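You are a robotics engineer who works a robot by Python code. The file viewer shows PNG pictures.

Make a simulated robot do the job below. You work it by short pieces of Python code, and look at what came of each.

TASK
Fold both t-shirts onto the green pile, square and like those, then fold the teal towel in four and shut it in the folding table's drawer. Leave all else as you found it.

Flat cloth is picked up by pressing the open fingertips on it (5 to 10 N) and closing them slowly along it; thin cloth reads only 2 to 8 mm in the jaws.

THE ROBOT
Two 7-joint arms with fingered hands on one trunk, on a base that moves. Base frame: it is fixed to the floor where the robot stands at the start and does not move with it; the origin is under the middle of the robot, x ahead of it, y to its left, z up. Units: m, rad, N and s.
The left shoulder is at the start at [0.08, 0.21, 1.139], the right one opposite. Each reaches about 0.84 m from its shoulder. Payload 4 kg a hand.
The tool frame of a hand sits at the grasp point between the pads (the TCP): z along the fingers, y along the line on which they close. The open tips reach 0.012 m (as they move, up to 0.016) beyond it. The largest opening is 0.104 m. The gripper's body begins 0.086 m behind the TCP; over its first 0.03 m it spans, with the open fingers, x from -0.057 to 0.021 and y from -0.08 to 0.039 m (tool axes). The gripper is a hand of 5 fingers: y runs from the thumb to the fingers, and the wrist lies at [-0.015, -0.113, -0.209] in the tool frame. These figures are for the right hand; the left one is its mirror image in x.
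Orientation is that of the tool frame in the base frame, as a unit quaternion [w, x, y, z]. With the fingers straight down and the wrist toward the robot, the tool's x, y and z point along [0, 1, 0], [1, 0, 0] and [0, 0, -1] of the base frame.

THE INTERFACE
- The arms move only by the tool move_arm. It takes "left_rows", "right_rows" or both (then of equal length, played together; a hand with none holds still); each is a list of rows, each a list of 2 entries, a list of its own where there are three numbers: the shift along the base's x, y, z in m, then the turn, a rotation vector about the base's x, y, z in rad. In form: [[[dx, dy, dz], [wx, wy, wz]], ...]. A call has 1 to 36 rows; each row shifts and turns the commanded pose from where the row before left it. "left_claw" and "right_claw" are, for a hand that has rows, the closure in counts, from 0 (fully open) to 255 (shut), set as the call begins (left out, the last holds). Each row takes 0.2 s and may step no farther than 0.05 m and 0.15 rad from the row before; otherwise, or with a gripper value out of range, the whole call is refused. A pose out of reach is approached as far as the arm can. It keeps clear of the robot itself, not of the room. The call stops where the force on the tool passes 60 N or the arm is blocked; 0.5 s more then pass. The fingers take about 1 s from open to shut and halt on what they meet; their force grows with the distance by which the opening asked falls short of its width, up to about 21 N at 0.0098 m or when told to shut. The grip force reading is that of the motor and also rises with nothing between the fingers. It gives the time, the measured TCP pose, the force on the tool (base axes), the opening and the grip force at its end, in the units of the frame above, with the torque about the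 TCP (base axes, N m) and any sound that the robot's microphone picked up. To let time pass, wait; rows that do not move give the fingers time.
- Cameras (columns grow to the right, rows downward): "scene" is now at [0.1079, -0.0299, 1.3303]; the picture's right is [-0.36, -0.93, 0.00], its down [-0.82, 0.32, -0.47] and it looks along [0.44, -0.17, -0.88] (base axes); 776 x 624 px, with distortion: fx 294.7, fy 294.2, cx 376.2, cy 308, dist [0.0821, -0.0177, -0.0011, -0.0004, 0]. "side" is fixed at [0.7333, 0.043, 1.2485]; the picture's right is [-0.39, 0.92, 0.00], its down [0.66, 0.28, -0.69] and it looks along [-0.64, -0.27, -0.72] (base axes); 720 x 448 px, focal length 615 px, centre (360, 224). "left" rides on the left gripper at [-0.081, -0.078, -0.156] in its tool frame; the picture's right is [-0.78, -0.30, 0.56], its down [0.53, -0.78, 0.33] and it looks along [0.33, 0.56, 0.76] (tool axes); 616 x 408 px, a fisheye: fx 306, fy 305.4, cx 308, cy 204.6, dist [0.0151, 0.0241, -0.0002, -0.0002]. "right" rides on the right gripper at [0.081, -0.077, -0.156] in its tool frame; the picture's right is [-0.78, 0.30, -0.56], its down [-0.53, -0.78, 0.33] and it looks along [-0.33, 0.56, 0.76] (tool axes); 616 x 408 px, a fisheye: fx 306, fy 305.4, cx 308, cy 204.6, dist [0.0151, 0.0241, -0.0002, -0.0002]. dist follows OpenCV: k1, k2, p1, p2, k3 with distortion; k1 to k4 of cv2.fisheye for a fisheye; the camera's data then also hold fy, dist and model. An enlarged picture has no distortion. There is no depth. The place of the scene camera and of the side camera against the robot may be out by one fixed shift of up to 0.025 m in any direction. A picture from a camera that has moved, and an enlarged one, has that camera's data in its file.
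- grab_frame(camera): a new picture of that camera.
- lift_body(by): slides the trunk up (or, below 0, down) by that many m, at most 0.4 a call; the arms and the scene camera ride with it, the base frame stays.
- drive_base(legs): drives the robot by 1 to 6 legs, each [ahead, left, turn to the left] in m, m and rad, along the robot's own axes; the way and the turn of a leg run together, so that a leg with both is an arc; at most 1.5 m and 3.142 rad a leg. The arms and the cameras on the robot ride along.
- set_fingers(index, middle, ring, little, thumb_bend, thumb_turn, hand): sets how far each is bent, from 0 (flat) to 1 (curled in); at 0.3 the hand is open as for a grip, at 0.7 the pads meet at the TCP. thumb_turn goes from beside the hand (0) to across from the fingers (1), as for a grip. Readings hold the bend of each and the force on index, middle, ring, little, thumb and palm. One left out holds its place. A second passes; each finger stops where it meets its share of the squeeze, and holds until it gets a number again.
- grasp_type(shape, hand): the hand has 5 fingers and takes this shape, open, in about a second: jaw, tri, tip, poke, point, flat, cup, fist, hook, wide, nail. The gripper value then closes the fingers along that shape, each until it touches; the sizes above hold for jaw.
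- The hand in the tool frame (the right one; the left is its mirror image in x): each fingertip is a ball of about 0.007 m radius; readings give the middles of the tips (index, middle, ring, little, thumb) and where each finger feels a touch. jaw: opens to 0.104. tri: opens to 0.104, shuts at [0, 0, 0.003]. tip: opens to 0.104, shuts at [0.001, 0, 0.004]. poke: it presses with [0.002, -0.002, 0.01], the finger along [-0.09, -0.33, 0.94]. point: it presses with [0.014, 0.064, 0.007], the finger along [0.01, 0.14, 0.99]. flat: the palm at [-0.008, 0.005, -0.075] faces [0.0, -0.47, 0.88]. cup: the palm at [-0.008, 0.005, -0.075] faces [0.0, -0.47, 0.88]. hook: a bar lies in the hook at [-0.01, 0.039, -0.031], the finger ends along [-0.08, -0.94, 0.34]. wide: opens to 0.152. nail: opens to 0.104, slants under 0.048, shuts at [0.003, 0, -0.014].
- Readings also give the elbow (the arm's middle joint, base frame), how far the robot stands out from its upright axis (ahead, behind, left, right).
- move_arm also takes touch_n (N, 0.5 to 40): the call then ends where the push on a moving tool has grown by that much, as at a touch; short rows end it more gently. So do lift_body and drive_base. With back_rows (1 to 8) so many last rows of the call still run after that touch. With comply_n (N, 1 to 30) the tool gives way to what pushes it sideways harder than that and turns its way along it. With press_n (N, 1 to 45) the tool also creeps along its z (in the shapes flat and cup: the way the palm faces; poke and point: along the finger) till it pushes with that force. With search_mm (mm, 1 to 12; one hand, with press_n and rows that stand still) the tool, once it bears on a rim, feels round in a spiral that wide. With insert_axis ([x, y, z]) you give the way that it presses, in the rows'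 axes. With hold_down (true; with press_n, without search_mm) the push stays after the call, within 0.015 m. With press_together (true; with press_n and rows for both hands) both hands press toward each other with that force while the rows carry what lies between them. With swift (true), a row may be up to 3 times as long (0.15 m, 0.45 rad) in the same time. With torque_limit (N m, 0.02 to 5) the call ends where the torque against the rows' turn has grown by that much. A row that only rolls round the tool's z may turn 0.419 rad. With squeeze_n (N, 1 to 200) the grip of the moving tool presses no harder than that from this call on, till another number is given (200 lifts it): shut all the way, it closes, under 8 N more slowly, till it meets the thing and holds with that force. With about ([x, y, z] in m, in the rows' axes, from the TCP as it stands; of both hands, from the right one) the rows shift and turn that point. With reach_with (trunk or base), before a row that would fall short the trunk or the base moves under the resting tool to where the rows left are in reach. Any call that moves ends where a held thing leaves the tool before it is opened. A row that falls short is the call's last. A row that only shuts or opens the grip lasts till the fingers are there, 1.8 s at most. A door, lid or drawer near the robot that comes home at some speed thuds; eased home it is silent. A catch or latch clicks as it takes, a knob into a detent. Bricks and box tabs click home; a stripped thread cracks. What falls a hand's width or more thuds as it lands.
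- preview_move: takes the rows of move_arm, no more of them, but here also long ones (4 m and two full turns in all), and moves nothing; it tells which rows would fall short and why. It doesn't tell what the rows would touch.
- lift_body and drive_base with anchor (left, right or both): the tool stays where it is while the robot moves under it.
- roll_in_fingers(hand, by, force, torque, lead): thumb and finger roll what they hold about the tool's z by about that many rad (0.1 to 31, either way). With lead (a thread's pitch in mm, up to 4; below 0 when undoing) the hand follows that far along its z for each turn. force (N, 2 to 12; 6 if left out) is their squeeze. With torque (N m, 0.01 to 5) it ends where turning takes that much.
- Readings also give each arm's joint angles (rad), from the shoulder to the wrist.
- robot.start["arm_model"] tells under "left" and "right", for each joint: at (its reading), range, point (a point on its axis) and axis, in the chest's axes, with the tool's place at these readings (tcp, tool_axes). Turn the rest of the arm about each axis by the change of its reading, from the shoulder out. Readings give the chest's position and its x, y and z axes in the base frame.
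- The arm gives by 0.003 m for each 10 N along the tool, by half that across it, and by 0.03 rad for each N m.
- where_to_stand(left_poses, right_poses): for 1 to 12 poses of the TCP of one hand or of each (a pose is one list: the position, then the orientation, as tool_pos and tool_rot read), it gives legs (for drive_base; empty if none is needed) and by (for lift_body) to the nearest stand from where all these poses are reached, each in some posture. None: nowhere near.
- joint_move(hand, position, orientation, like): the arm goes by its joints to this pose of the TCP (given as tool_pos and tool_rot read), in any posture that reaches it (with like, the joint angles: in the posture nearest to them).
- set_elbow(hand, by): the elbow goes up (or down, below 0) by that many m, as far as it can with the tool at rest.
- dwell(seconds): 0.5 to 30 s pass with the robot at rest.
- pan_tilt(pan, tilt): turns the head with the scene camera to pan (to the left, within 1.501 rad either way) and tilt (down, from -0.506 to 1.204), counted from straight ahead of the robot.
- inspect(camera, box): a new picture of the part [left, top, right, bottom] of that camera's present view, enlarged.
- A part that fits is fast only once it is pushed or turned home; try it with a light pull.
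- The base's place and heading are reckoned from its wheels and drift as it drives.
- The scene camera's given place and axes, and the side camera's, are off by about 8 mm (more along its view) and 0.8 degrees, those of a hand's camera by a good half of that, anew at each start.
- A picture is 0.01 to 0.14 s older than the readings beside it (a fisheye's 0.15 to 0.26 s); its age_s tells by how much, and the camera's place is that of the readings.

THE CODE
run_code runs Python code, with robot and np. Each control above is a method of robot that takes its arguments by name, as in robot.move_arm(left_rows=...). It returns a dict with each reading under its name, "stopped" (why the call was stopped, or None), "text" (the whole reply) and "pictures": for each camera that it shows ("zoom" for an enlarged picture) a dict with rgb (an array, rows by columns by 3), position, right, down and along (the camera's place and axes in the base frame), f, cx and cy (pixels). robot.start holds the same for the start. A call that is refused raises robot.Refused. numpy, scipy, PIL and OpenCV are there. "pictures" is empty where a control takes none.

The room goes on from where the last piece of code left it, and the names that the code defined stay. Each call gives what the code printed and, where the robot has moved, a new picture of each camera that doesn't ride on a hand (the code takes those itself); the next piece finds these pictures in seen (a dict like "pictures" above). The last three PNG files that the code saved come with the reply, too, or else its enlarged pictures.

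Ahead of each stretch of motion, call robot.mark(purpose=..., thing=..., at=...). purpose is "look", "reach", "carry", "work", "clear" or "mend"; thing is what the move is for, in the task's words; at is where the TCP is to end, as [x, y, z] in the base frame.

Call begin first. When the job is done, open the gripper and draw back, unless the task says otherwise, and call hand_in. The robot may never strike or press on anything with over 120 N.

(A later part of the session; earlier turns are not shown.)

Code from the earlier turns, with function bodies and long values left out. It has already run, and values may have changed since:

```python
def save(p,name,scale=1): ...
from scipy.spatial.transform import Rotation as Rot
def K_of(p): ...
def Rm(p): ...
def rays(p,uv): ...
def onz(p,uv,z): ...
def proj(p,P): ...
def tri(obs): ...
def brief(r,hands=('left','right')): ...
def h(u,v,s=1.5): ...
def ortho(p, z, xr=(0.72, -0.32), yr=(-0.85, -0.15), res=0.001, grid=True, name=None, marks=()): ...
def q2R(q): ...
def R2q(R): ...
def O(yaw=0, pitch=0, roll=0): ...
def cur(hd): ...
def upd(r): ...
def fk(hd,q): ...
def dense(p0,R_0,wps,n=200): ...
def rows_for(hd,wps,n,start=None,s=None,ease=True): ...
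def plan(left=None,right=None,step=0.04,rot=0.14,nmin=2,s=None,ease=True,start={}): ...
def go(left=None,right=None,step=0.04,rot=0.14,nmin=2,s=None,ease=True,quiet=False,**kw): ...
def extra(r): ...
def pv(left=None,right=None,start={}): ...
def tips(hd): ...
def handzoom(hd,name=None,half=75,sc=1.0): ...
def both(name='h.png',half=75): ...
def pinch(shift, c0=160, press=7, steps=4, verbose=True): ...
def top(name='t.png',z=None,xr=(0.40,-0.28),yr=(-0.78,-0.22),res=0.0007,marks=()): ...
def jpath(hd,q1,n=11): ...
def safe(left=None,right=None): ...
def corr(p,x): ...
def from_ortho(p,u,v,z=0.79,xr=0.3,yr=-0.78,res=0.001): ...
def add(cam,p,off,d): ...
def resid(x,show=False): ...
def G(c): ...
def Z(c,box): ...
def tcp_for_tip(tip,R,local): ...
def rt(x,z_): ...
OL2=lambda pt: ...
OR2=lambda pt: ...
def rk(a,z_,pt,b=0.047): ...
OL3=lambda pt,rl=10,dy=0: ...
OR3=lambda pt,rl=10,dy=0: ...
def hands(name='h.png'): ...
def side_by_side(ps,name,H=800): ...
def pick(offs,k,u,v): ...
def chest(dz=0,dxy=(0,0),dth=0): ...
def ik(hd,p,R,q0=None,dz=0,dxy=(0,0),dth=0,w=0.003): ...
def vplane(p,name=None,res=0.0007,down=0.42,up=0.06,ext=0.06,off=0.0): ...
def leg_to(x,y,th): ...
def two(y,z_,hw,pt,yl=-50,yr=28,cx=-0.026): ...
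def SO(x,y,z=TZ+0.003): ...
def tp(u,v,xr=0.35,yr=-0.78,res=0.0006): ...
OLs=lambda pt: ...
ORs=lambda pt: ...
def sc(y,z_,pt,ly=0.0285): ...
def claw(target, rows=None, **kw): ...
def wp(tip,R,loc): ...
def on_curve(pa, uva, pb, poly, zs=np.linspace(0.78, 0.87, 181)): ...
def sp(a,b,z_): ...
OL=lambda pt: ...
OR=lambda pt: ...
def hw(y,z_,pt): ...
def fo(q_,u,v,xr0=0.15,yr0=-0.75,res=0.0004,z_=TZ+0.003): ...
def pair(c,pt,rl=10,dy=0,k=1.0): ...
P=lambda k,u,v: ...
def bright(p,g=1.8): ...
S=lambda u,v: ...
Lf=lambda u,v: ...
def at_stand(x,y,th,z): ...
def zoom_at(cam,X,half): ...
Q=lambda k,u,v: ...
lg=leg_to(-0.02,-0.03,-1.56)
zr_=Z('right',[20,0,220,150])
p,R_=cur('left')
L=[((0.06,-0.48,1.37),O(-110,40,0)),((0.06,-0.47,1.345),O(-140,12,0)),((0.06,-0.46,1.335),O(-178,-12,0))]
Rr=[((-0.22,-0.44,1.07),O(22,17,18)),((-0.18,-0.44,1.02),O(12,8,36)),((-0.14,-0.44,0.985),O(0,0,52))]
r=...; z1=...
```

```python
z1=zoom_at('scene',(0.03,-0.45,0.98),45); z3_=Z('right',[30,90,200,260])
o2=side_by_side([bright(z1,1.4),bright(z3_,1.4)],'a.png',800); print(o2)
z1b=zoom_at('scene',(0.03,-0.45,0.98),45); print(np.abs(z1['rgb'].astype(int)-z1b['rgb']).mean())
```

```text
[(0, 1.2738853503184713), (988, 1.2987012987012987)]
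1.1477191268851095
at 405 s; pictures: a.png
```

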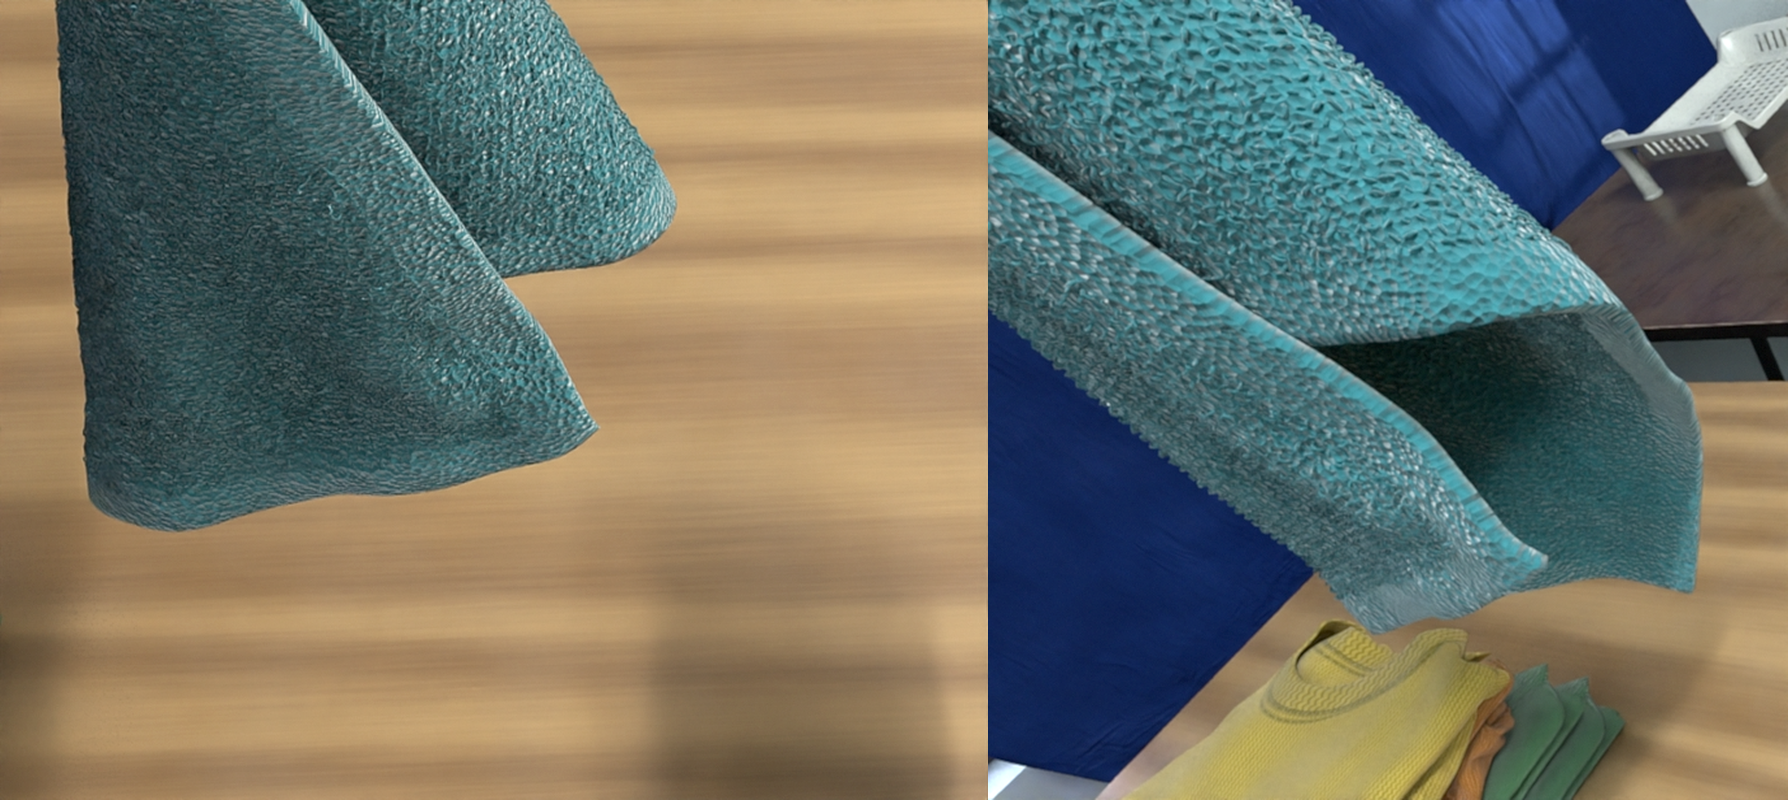

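```python
Q=lambda k,u,v: ([z1,z3_][k],pick(o2,k,u,v))
X,e=tri([Q(0,598,429),Q(1,1546,561)]); print('D',X.round(4),np.round(e,4),'dist to left TCP',np.linalg.norm(X-cur('left')[0])); TD=X
zs=np.linspace(0.88,1.15,541)
edge=[pick(o2,1,*p) for p in ((1546,561),(1500,520),(1460,475),(1400,410),(1325,355),(1200,280),(1100,210),(990,135))]
for p in ((572,390),(540,330),(500,278),(450,210),(380,110)): print('long edge',on_curve(z1,pick(o2,0,*p),z3_,edge,zs))
low=[pick(o2,1,*p) for p in ((1546,561),(1525,585),(1495,598),(1465,618),(1420,618),(1378,632))]
for p in ((565,452),(500,470),(420,490),(330,497),(180,530)): print('short edge',on_curve(z1,pick(o2,0,*p),z3_,low,zs))
other=[pick(o2,1,*p) for p in ((1325,346),(1420,338),(1520,317),(1600,305),(1630,315))]
for p in ((510,276),(600,264),(660,235)): print('other wing',on_curve(z1,pick(o2,0,*p),z3_,other,np.linspace(0.95,1.2,300)))
```

```text
D [ 2.0000e-04 -4.3000e-01  1.0121e+00] [0.001 0.001] dist to left TCP 0.3304376168624356
long edge (array([ 0.0068, -0.434 ,  1.026 ]), np.float64(0.4))
long edge (array([ 0.0144, -0.4406,  1.0485]), np.float64(0.5))
long edge (array([ 0.0234, -0.4427,  1.0735]), np.float64(0.1))
long edge (array([ 0.033 , -0.4404,  1.1125]), np.float64(0.4))
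long edge (array([ 0.0486, -0.4581,  1.129 ]), np.float64(59.0))
short edge (array([ 0.0092, -0.4239,  1.0085]), np.float64(0.2))
short edge (array([ 0.027 , -0.4218,  1.0015]), np.float64(0.3))
short edge (array([ 0.0494, -0.4199,  0.9925]), np.float64(0.1))
short edge (array([ 0.075 , -0.4213,  0.985 ]), np.float64(0.1))
short edge (array([ 0.1186, -0.4178,  0.9705]), np.float64(2.5))
other wing (array([ 0.0211, -0.4449,  1.0704]), np.float64(0.7))
other wing (array([-0.0015, -0.449 ,  1.0687]), np.float64(0.2))
other wing (array([-0.0168, -0.4591,  1.0654]), np.float64(0.8))
at 405 s; pictures: none, as the robot has not moved
```

```python
zt=np.array([0.905,0.17,-0.39]); zt/=np.linalg.norm(zt); yt=np.array([0.10,-0.96,-0.22]); yt-=zt*(yt@zt); yt/=np.linalg.norm(yt)
RD=Rot.from_matrix(np.c_[np.cross(yt,zt),yt,zt]); PD=np.array([0.0175,-0.431,1.0225])-0.003*zt
robot.mark(purpose='reach',thing='teal towel',at=PD.tolist())
Rr=[(PD-0.075*zt+[0,0,-0.012],RD),(PD-0.035*zt+[0,0,-0.003],RD),(PD,RD)]
if safe(None,Rr):
    r=go(None,Rr,s=[0,.45,.72,1],step=0.025,right_claw=155)
    z1=zoom_at('scene',PD,32); z3_=handzoom('right',half=95)
    o2=side_by_side([bright(z1,1.4),bright(z3_,1.4)],'a.png',750); print(tips('right').round(3))
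```

```text
rows 11
t=407.8 stopped=None base=[-0.0205, -0.0288, -1.585] chest=[-0.0236, -0.0347, 1.4559]
 right: pos=[0.0137, -0.4319, 1.0229] rot=[-0.114, 0.834, -0.021, 0.54] F=[0.7, 0.2, 0.0] w=0.0416 gf=0.1 ff=[0.0, 0.0, 0.0, 0.1, 0.1, 0.1] elbow=[-0.2121, -0.0538, 1.1631] q=[0.6, -0.138, -0.677, 1.464, 1.072, -0.934, -0.007]
   > right joints allow a turn about the tool's z of: [3.142, -1.92]
[[ 0.022 -0.459  1.02 ]
 [ 0.016 -0.456  1.005]
 [ 0.005 -0.455  0.992]
 [-0.012 -0.456  0.983]
 [ 0.014 -0.404  1.028]]
at 409 s; pictures: scene, side, a.png
```

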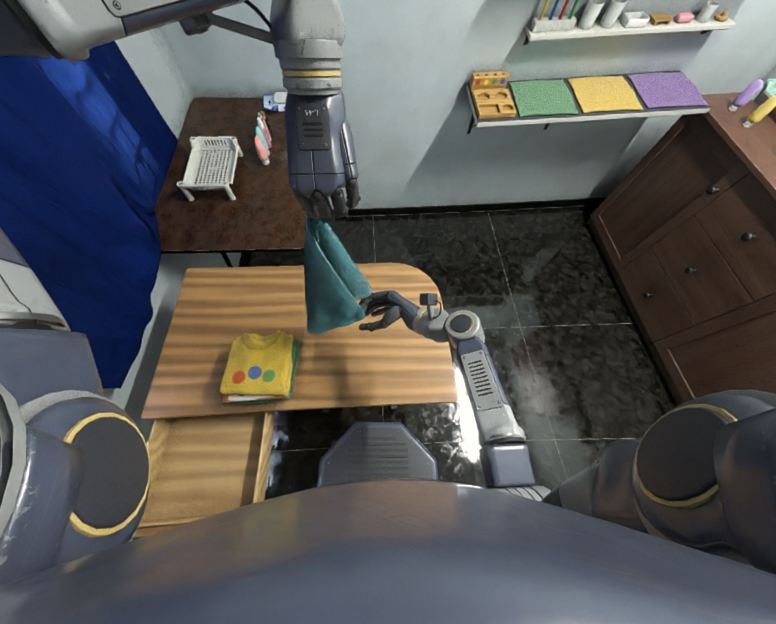

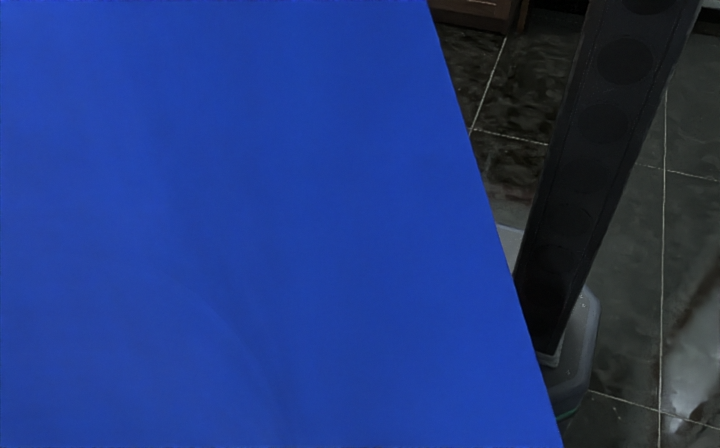

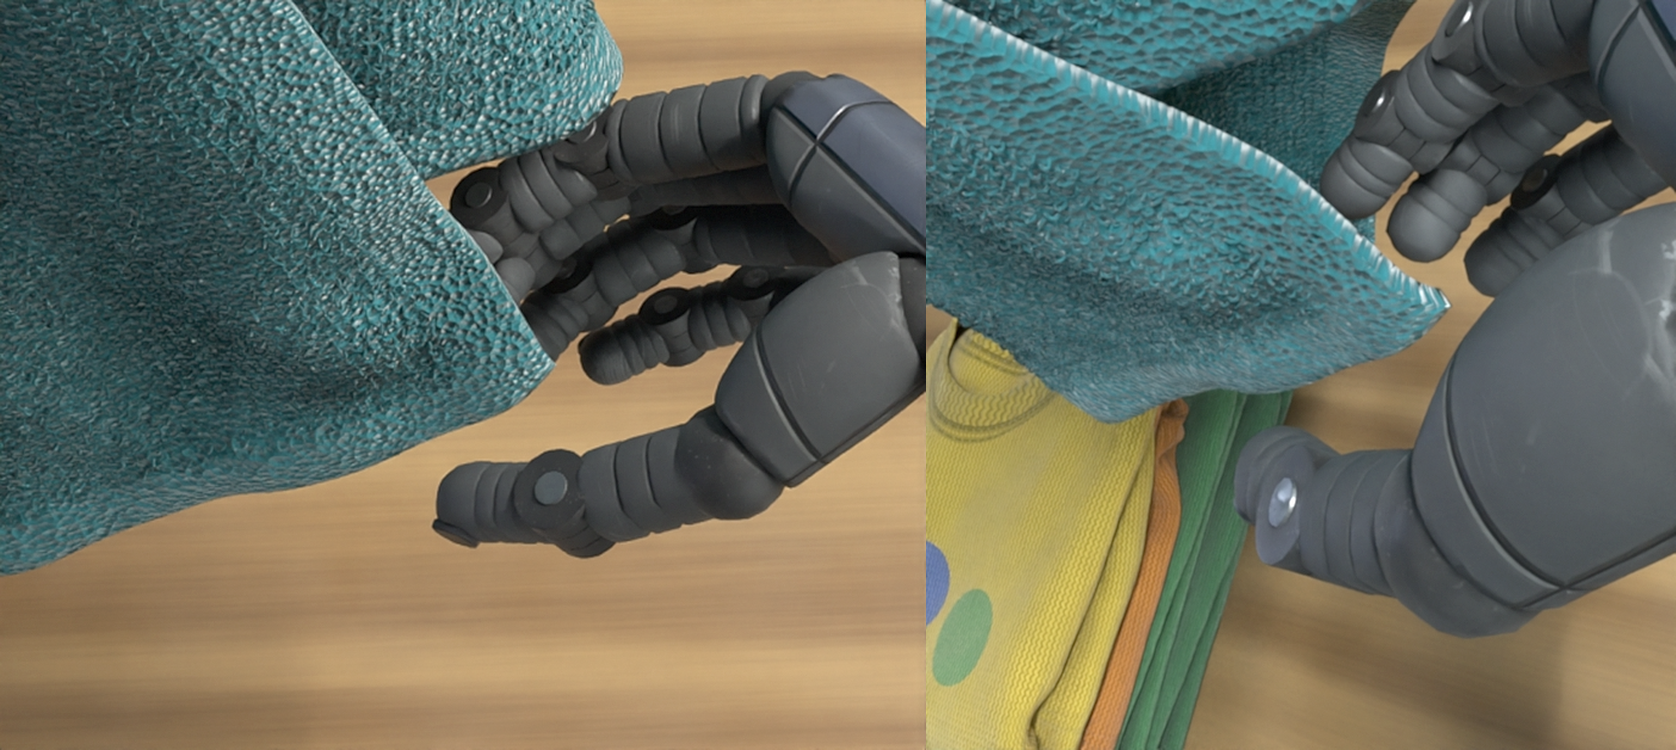

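```python
r=claw({'right':255}); brief(r,['right'])
if r['right_grasp_force']<5: r=claw({'right':255}); brief(r,['right'])
z1=zoom_at('scene',PD,32); z3_=handzoom('right',half=80)
o2=side_by_side([bright(z1,1.4),bright(z3_,1.4)],'a.png',750)
```

```text
t=411.4 stopped=None base=[-0.0205, -0.0288, -1.585] chest=[-0.0236, -0.0347, 1.4559]
 right: pos=[0.0134, -0.4319, 1.023] rot=[-0.114, 0.834, -0.021, 0.54] F=[1.0, 0.5, 0.8] w=0.0 gf=20.9 ff=[0.0, 0.1, 0.2, 0.1, 0.0, 0.0] elbow=[-0.2121, -0.0538, 1.1631] q=[0.6, -0.138, -0.677, 1.464, 1.072, -0.935, -0.007]
at 412 s; pictures: scene, side, a.png
```

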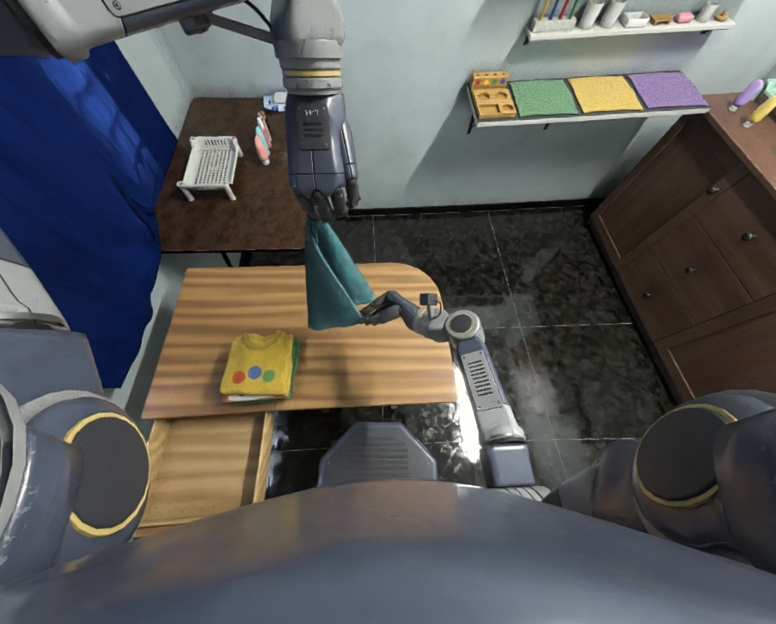

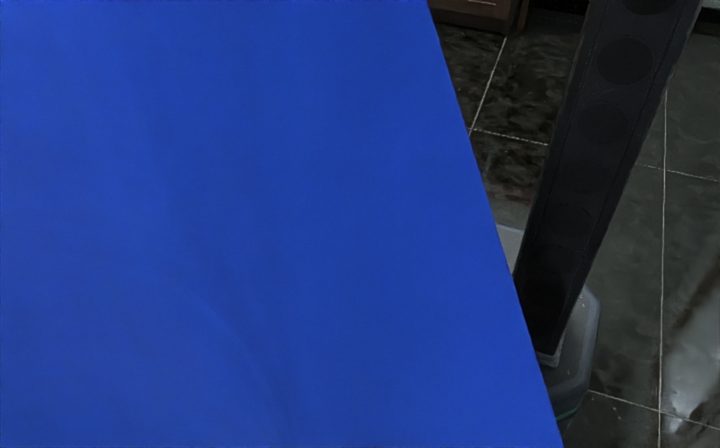

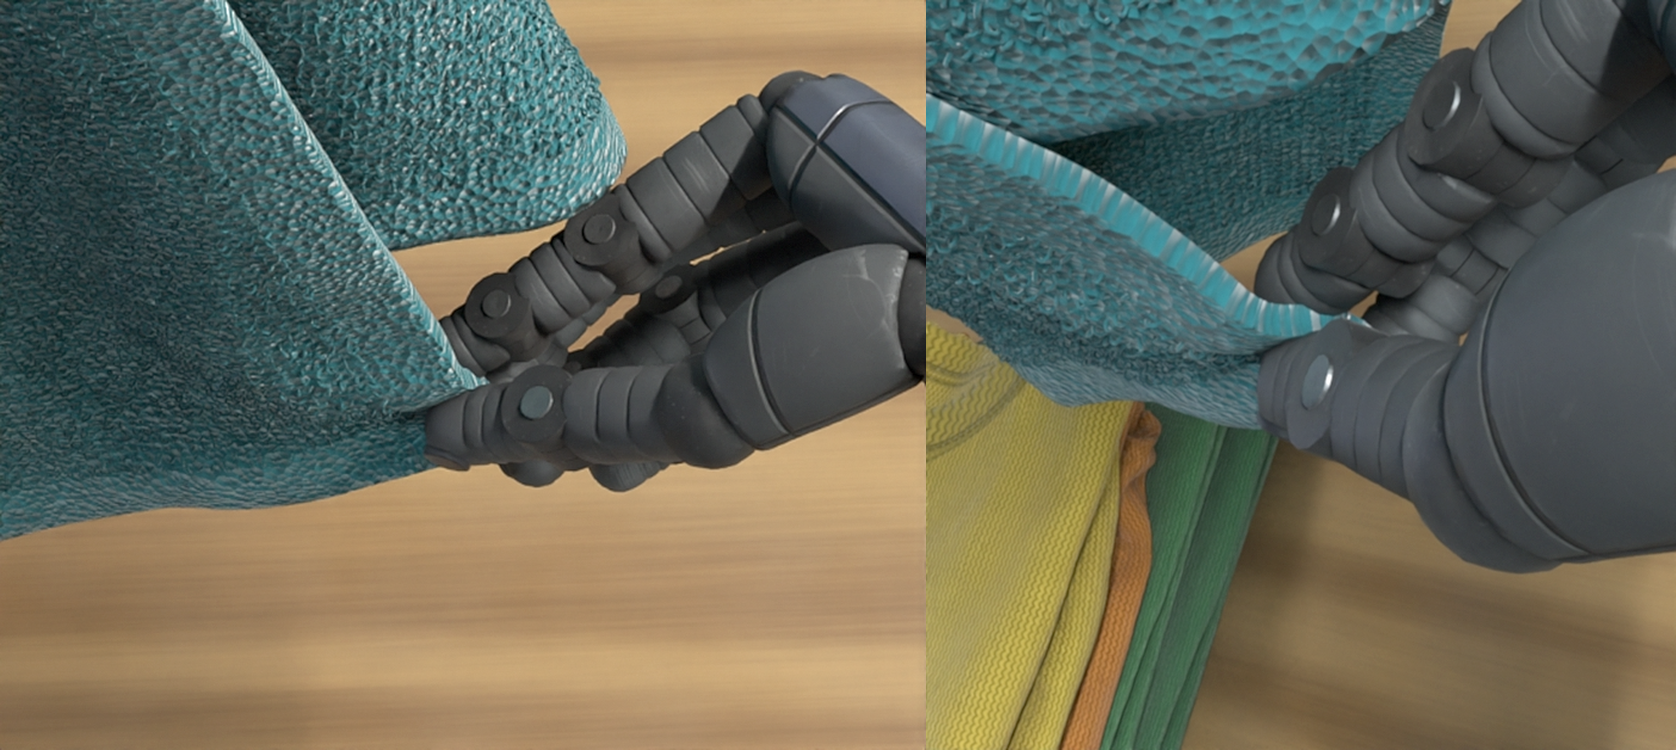

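```python
robot.mark(purpose='work',thing='teal towel',at=[-0.18,-0.66,1.24])
L=[((0.09,-0.50,1.31),O(-125,5,0)),((0.12,-0.57,1.28),O(-65,22,0)),((0.131,-0.655,1.24),O(-10,35,-5))]
Rr=[((-0.07,-0.47,1.06),O(6,14,50)),((-0.15,-0.56,1.15),O(8,25,28)),((-0.181,-0.66,1.24),O(8,35,5))]
print(safe(L,Rr))
pl_=plan(L,Rr,0.035,0.14,2,[0,.32,.66,1]); 
PL=cur('left')[0]+np.cumsum([r_[0] for r_ in pl_['left_rows']],0); PR=cur('right')[0]+np.cumsum([r_[0] for r_ in pl_['right_rows']],0)
print(len(PL),np.linalg.norm(PL-PR,axis=1).round(3))
q0=None
for p_,R_ in L+[((0.131,-0.5,1.08),O(-10,20,-5)),((0.131,-0.335,0.97),O(-10,20,-5))]:
    q0,e,el,wr=ik('left',p_,R_,q0=q0); print('   ',q0.round(2),round(e,4),el.round(2),wr.round(2))
```

```text
True
29 [0.316 0.315 0.313 0.311 0.309 0.307 0.304 0.302 0.3   0.299 0.298 0.297
 0.296 0.296 0.297 0.298 0.299 0.3   0.3   0.301 0.302 0.304 0.305 0.307
 0.308 0.31  0.311 0.311 0.312]
    [ 0.61  1.79 -1.69  1.19 -0.59  1.58  1.52] 0.0 [ 0.37 -0.35  1.52] [ 0.19 -0.59  1.51]
    [ 1.02  1.69 -1.79  1.53 -0.48  0.68  1.94] 0.0001 [ 0.45 -0.26  1.5 ] [ 0.29 -0.51  1.43]
    [ 0.89  1.56 -1.98  1.75 -0.12 -0.61  1.91] 0.0001 [ 0.43 -0.29  1.46] [ 0.2  -0.45  1.34]
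    [ 1.04  1.29 -2.35  1.93 -0.35 -0.79  1.92] 0.0001 [ 0.44 -0.25  1.39] [ 0.19 -0.33  1.24]
    [ 1.84  0.86 -2.54  1.87  0.1  -0.41  0.75] 0.0693 [ 0.41 -0.04  1.27] [ 0.23 -0.26  1.17]
at 412 s; pictures: scene, side
```

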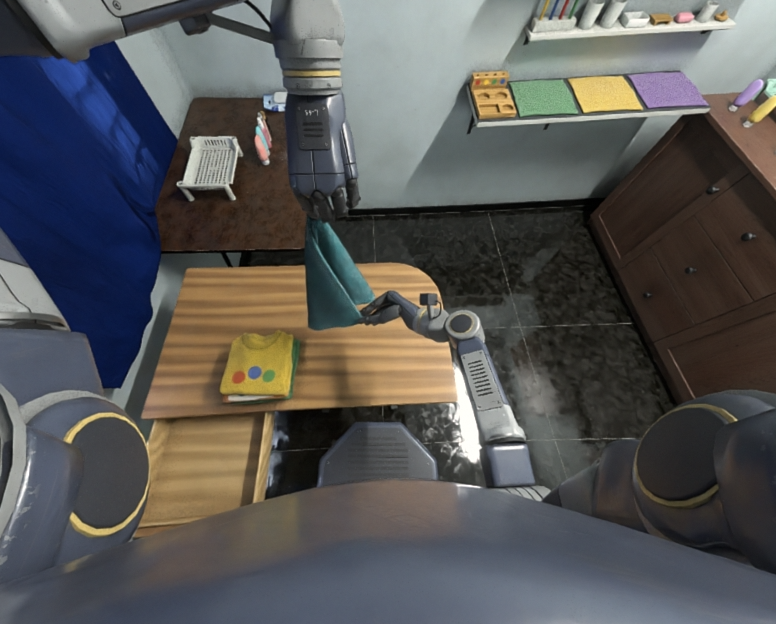

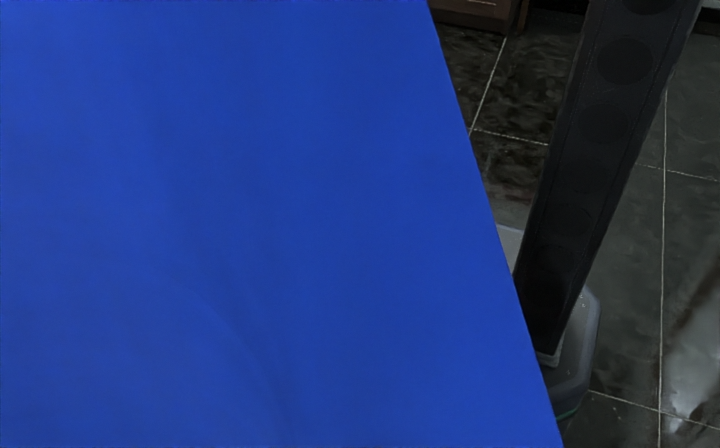

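```python
r=go(L,Rr,s=[0,.32,.66,1],step=0.035,rot=0.14)
hands(); z1=zoom_at('scene',(-0.03,-0.66,1.1),110); save(bright(z1,1.3),'a.png',1.2)
```

```text
rows 29
t=419.0 stopped=None base=[-0.0205, -0.0288, -1.585] chest=[-0.0241, -0.0351, 1.4558]
 left: pos=[0.1302, -0.6567, 1.2385] rot=[0.295, 0.948, -0.097, -0.065] F=[0.5, -0.6, -0.1] w=0.0 gf=21.0 ff=[0.0, 0.0, 0.0, 0.0, 0.0, 0.1] elbow=[0.4105, -0.3054, 1.5041] q=[0.822, 1.691, -2.107, 1.749, -0.19, -0.634, 2.147]
 right: pos=[-0.1799, -0.6603, 1.2396] rot=[0.296, 0.95, 0.077, 0.064] F=[0.4, 0.6, -0.2] w=0.0 gf=21.0 ff=[0.0, 0.1, 0.0, 0.0, 0.0, 0.0] elbow=[-0.2968, -0.2076, 1.1772] q=[0.45, 0.454, -0.567, 1.723, 0.291, -0.834, 0.063]
   > left joints allow a turn about the tool's z of: [5.061, -2.618]
   > right joints allow a turn about the tool's z of: [3.491, -3.491]
at 420 s; pictures: scene, side, h.png, a.png
```

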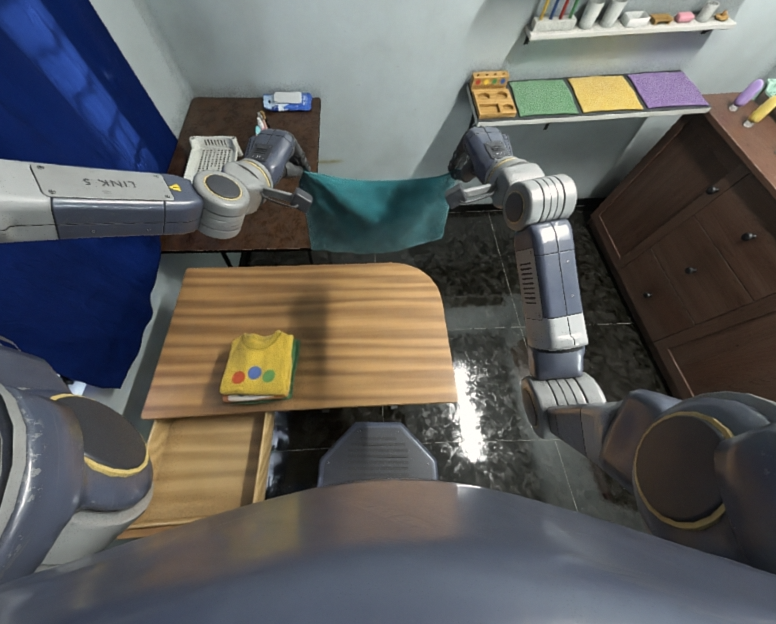

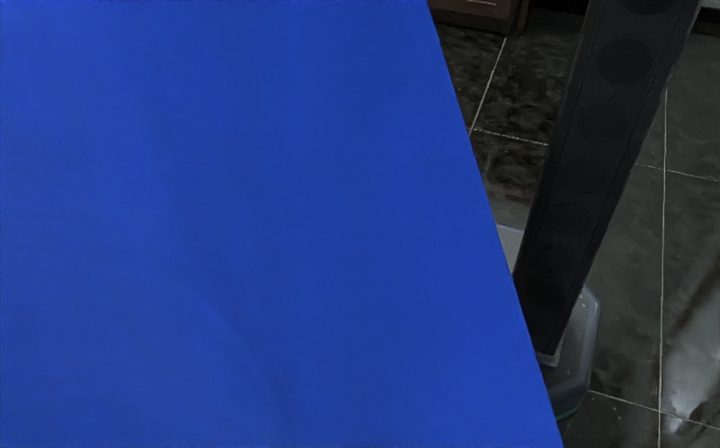

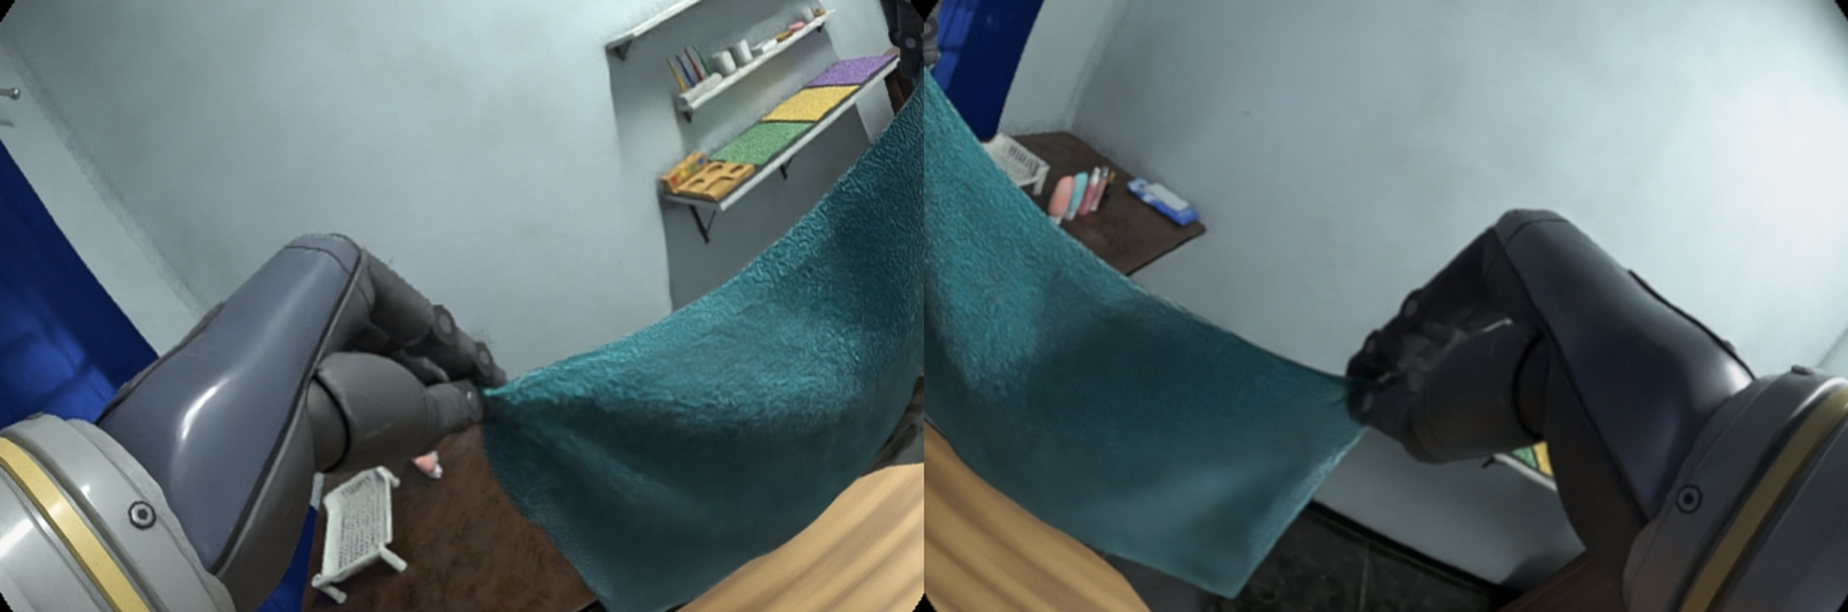

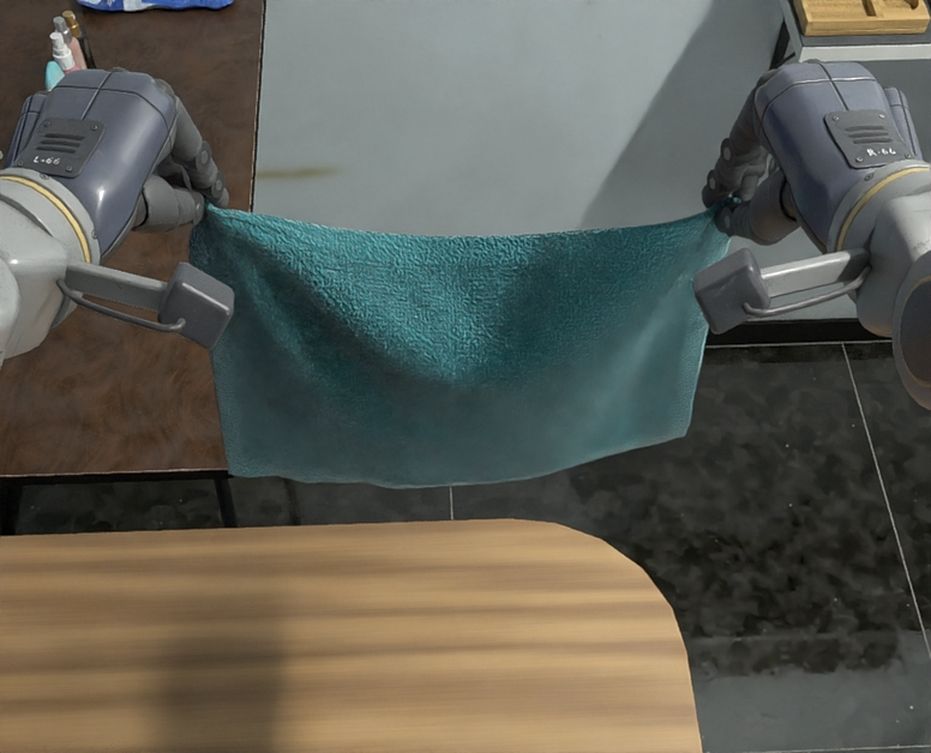

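```python
b=G('right'); X,e=tri([(z1,h(686,436,1.2)),(b,h(311,596))]); print('C',X.round(3),e)
r=upd(robot.set_elbow(hand='left',by=-0.32)); brief(r,['left']); extra(r)
if not r['stopped']:
    r=upd(robot.lift_body(by=-0.14)); brief(r)
    a,b=hands(); z1=zoom_at('scene',(-0.03,-0.66,0.95),110); save(bright(z1,1.3),'a.png',1.2)
```

```text
C [-0.206 -0.681  1.001] [0.0008439817565957649, 0.0008439817565957744]
t=423.1 stopped=None base=[-0.0205, -0.0288, -1.585] chest=[-0.0246, -0.0346, 1.4559]
 left: pos=[0.13, -0.6544, 1.2387] rot=[0.295, 0.948, -0.097, -0.065] F=[-0.8, 0.4, -0.4] w=0.0 gf=21.1 ff=[0.1, 0.0, 0.1, 0.0, 0.0, 0.1] elbow=[0.2761, -0.2065, 1.1874] q=[0.67, 0.494, -0.798, 1.749, 0.358, -0.815, 0.105]
t=425.7 stopped=None base=[-0.0205, -0.0288, -1.585] chest=[-0.024, -0.0332, 1.316]
 left: pos=[0.1303, -0.6548, 1.0997] rot=[0.295, 0.948, -0.097, -0.066] F=[-0.1, -0.1, -0.9] w=0.0 gf=21.5 ff=[0.0, 0.0, 0.1, 0.0, 0.0, 0.1] elbow=[0.2736, -0.2065, 1.044] q=[0.667, 0.494, -0.792, 1.747, 0.36, -0.815, 0.105]
 right: pos=[-0.1807, -0.6588, 1.1008] rot=[0.296, 0.95, 0.077, 0.064] F=[0.4, -0.1, 0.4] w=0.0 gf=21.3 ff=[0.1, 0.0, 0.0, 0.0, 0.0, 0.0] elbow=[-0.2961, -0.2092, 1.041] q=[0.464, 0.461, -0.586, 1.724, 0.291, -0.834, 0.077]
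at 426 s; pictures: scene, side, h.png, a.png
```

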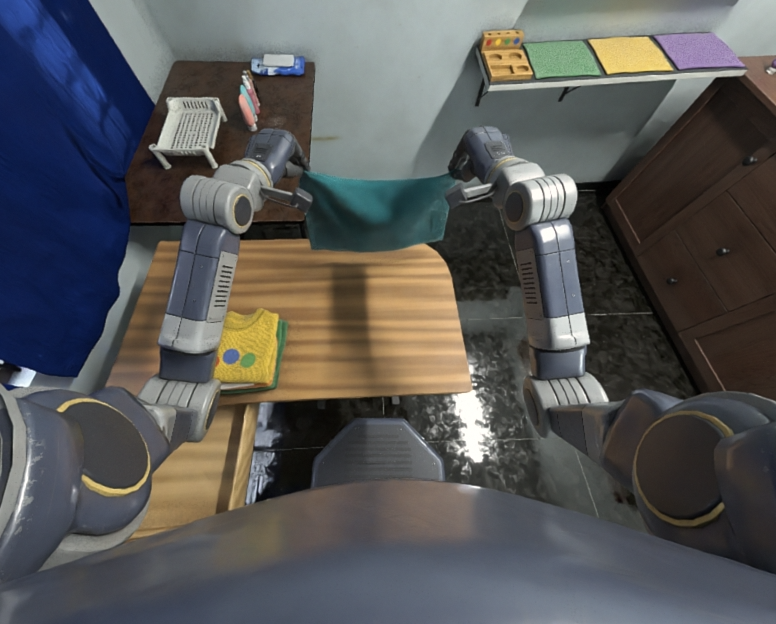

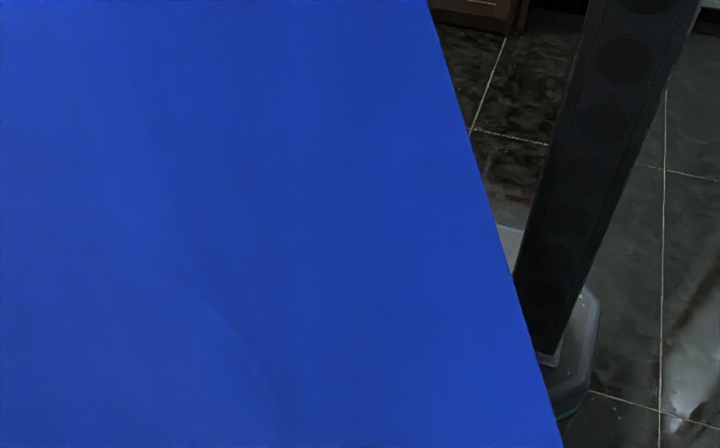

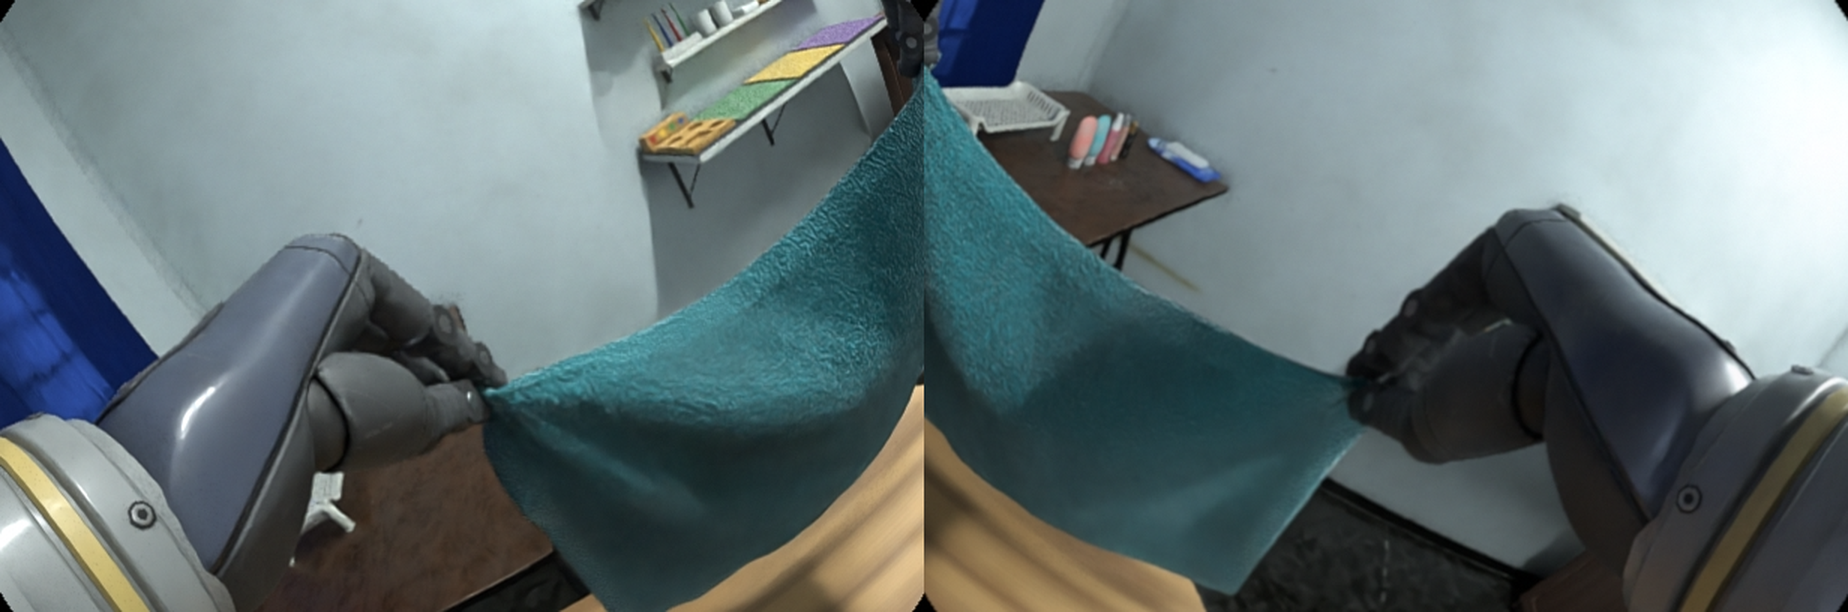

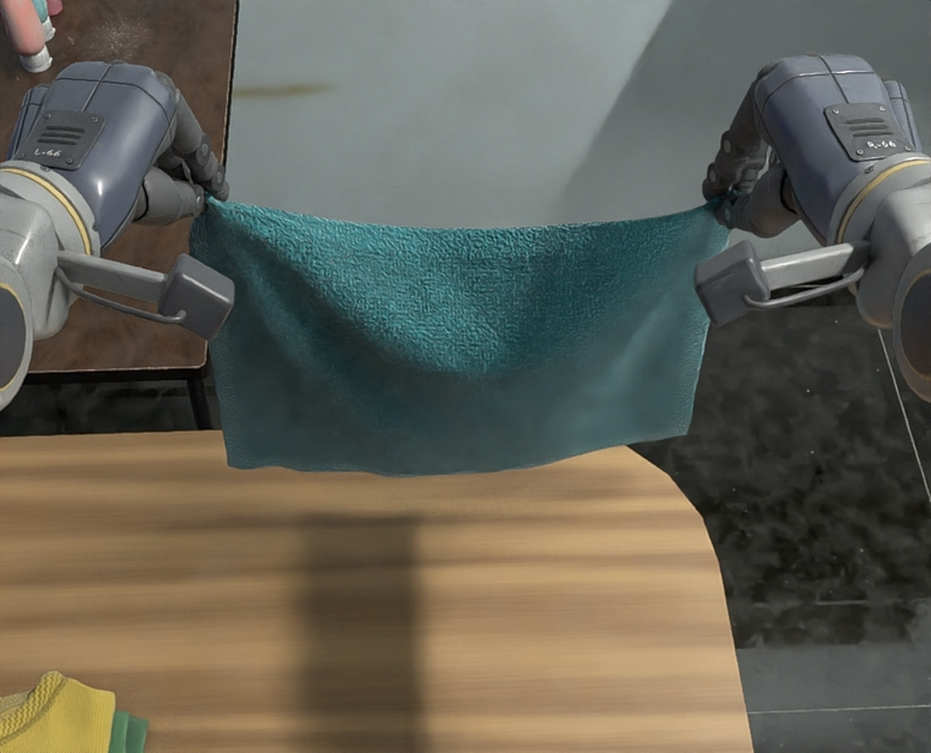

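```python
def tw(y,z_,pt,xc=-0.032,hs=0.158,yaw=1.0):
    d=np.array([np.cos(np.radians(yaw)),np.sin(np.radians(yaw)),0])*hs; c=np.array([xc,y,z_])
    return (c+d,O(-6+yaw,pt,0)),(c-d,O(6+yaw,pt,0))
robot.mark(purpose='work',thing='teal towel',at=[-0.19,-0.355,0.815])
W=[tw(-0.638,1.04,32,-0.027,0.157),tw(-0.59,0.985,29,-0.029),tw(-0.505,0.915,26,-0.031),tw(-0.42,0.85,23),tw(-0.355,0.818,20)]
L=[w[0] for w in W]; Rr=[w[1] for w in W]
if safe(L,Rr):
    r=go(L,Rr,s=[0,.16,.34,.58,.82,1],step=0.03)
    a,b=hands(); q=top(xr=(0.3,-0.28))
```

```text
rows 20
t=431.4 stopped=None base=[-0.0205, -0.0288, -1.585] chest=[-0.0243, -0.0313, 1.3155]
 left: pos=[0.1249, -0.3524, 0.817] rot=[0.173, 0.984, -0.042, -0.006] F=[0.1, -0.1, -0.1] w=0.0 gf=21.0 ff=[0.0, 0.1, 0.1, 0.1, 0.0, 0.0] elbow=[0.1601, 0.0958, 1.1005] q=[0.147, -0.716, -0.141, 1.78, 0.476, -0.094, -0.614]
 right: pos=[-0.1899, -0.3582, 0.8163] rot=[0.174, 0.983, 0.06, 0.012] F=[-0.8, 0.1, -0.6] w=0.0 gf=21.2 ff=[0.1, 0.0, 0.0, 0.1, 0.0, 0.0] elbow=[-0.2181, 0.0961, 1.0934] q=[0.073, -0.67, -0.056, 1.773, 0.803, -0.169, -0.915]
   > left joints allow a turn about the tool's z of: [1.396, -0.175]
   > right joints allow a turn about the tool's z of: [0.175, -2.618]
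at 434 s; pictures: scene, side, h.png, t.png
```

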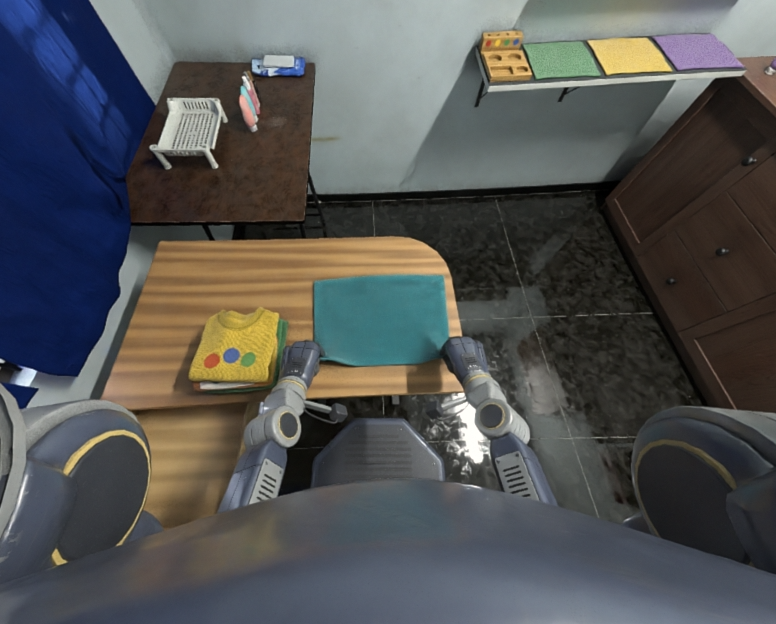

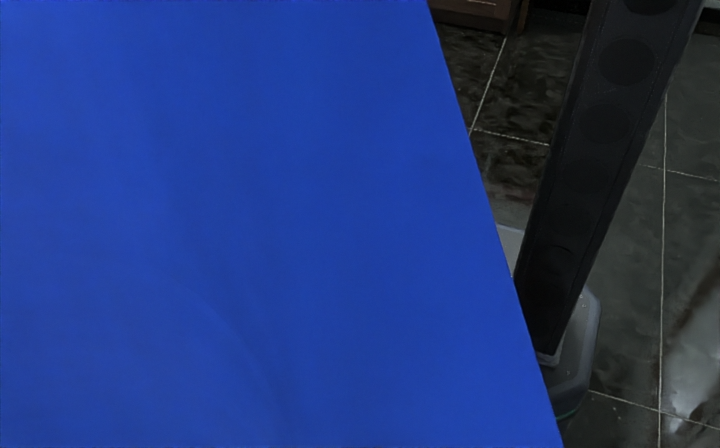

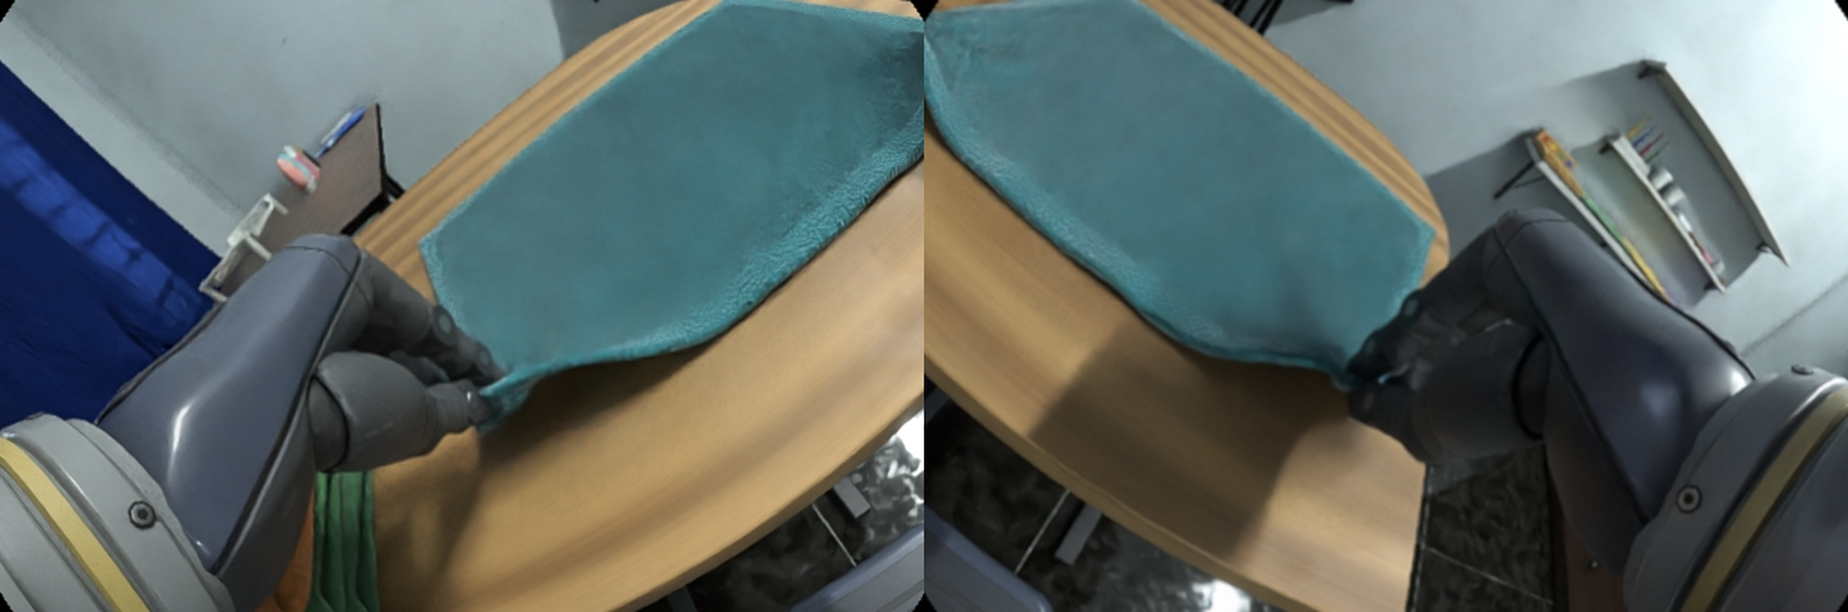

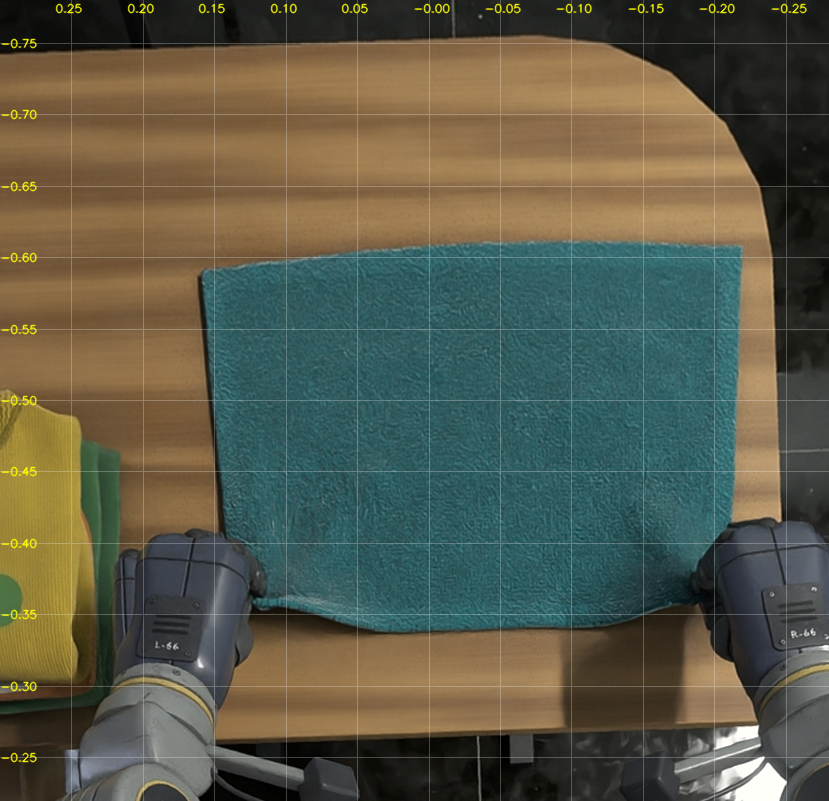

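```python
W=[tw(-0.37,0.852,14,-0.031,0.160,1.2),tw(-0.42,0.888,5,-0.030,0.163,1.4),tw(-0.485,0.897,-4,-0.029,0.165,1.6)]
L=[w[0] for w in W]; Rr=[w[1] for w in W]
W2=[tw(-0.545,0.873,-11,-0.0285,0.166,1.8),tw(-0.58,0.835,-16,-0.028,0.167,1.9),tw(-0.5925,0.806,-18,-0.028,0.167,1.9)]
if safe(L+[w[0] for w in W2],Rr+[w[1] for w in W2]):
    r=go(L,Rr,s=[0,.27,.63,1],step=0.022)
    a,b=hands(); q=top(xr=(0.3,-0.28))
```

```text
rows 11
t=437.6 stopped=None base=[-0.0205, -0.0288, -1.585] chest=[-0.0237, -0.0328, 1.3152]
 left: pos=[0.1357, -0.4793, 0.8973] rot=[-0.035, 0.999, -0.038, 0.001] F=[-0.6, 0.1, -0.2] w=0.0 gf=21.2 ff=[0.1, 0.0, 0.0, 0.0, 0.0, 0.0] elbow=[0.1889, -0.1009, 1.0152] q=[0.428, 0.019, -0.522, 1.826, -0.009, -1.265, 0.035]
 right: pos=[-0.1938, -0.49, 0.8962] rot=[-0.035, 0.997, 0.066, -0.003] F=[0.1, 0.4, 0.2] w=0.0 gf=21.1 ff=[0.0, 0.1, 0.0, 0.0, 0.0, 0.0] elbow=[-0.2478, -0.1072, 1.0153] q=[0.405, 0.08, -0.496, 1.773, 0.065, -1.265, -0.047]
   > left joints allow a turn about the tool's z of: [3.491, -1.396]
   > right joints allow a turn about the tool's z of: [1.571, -3.316]
at 438 s; pictures: scene, side, h.png, t.png
```

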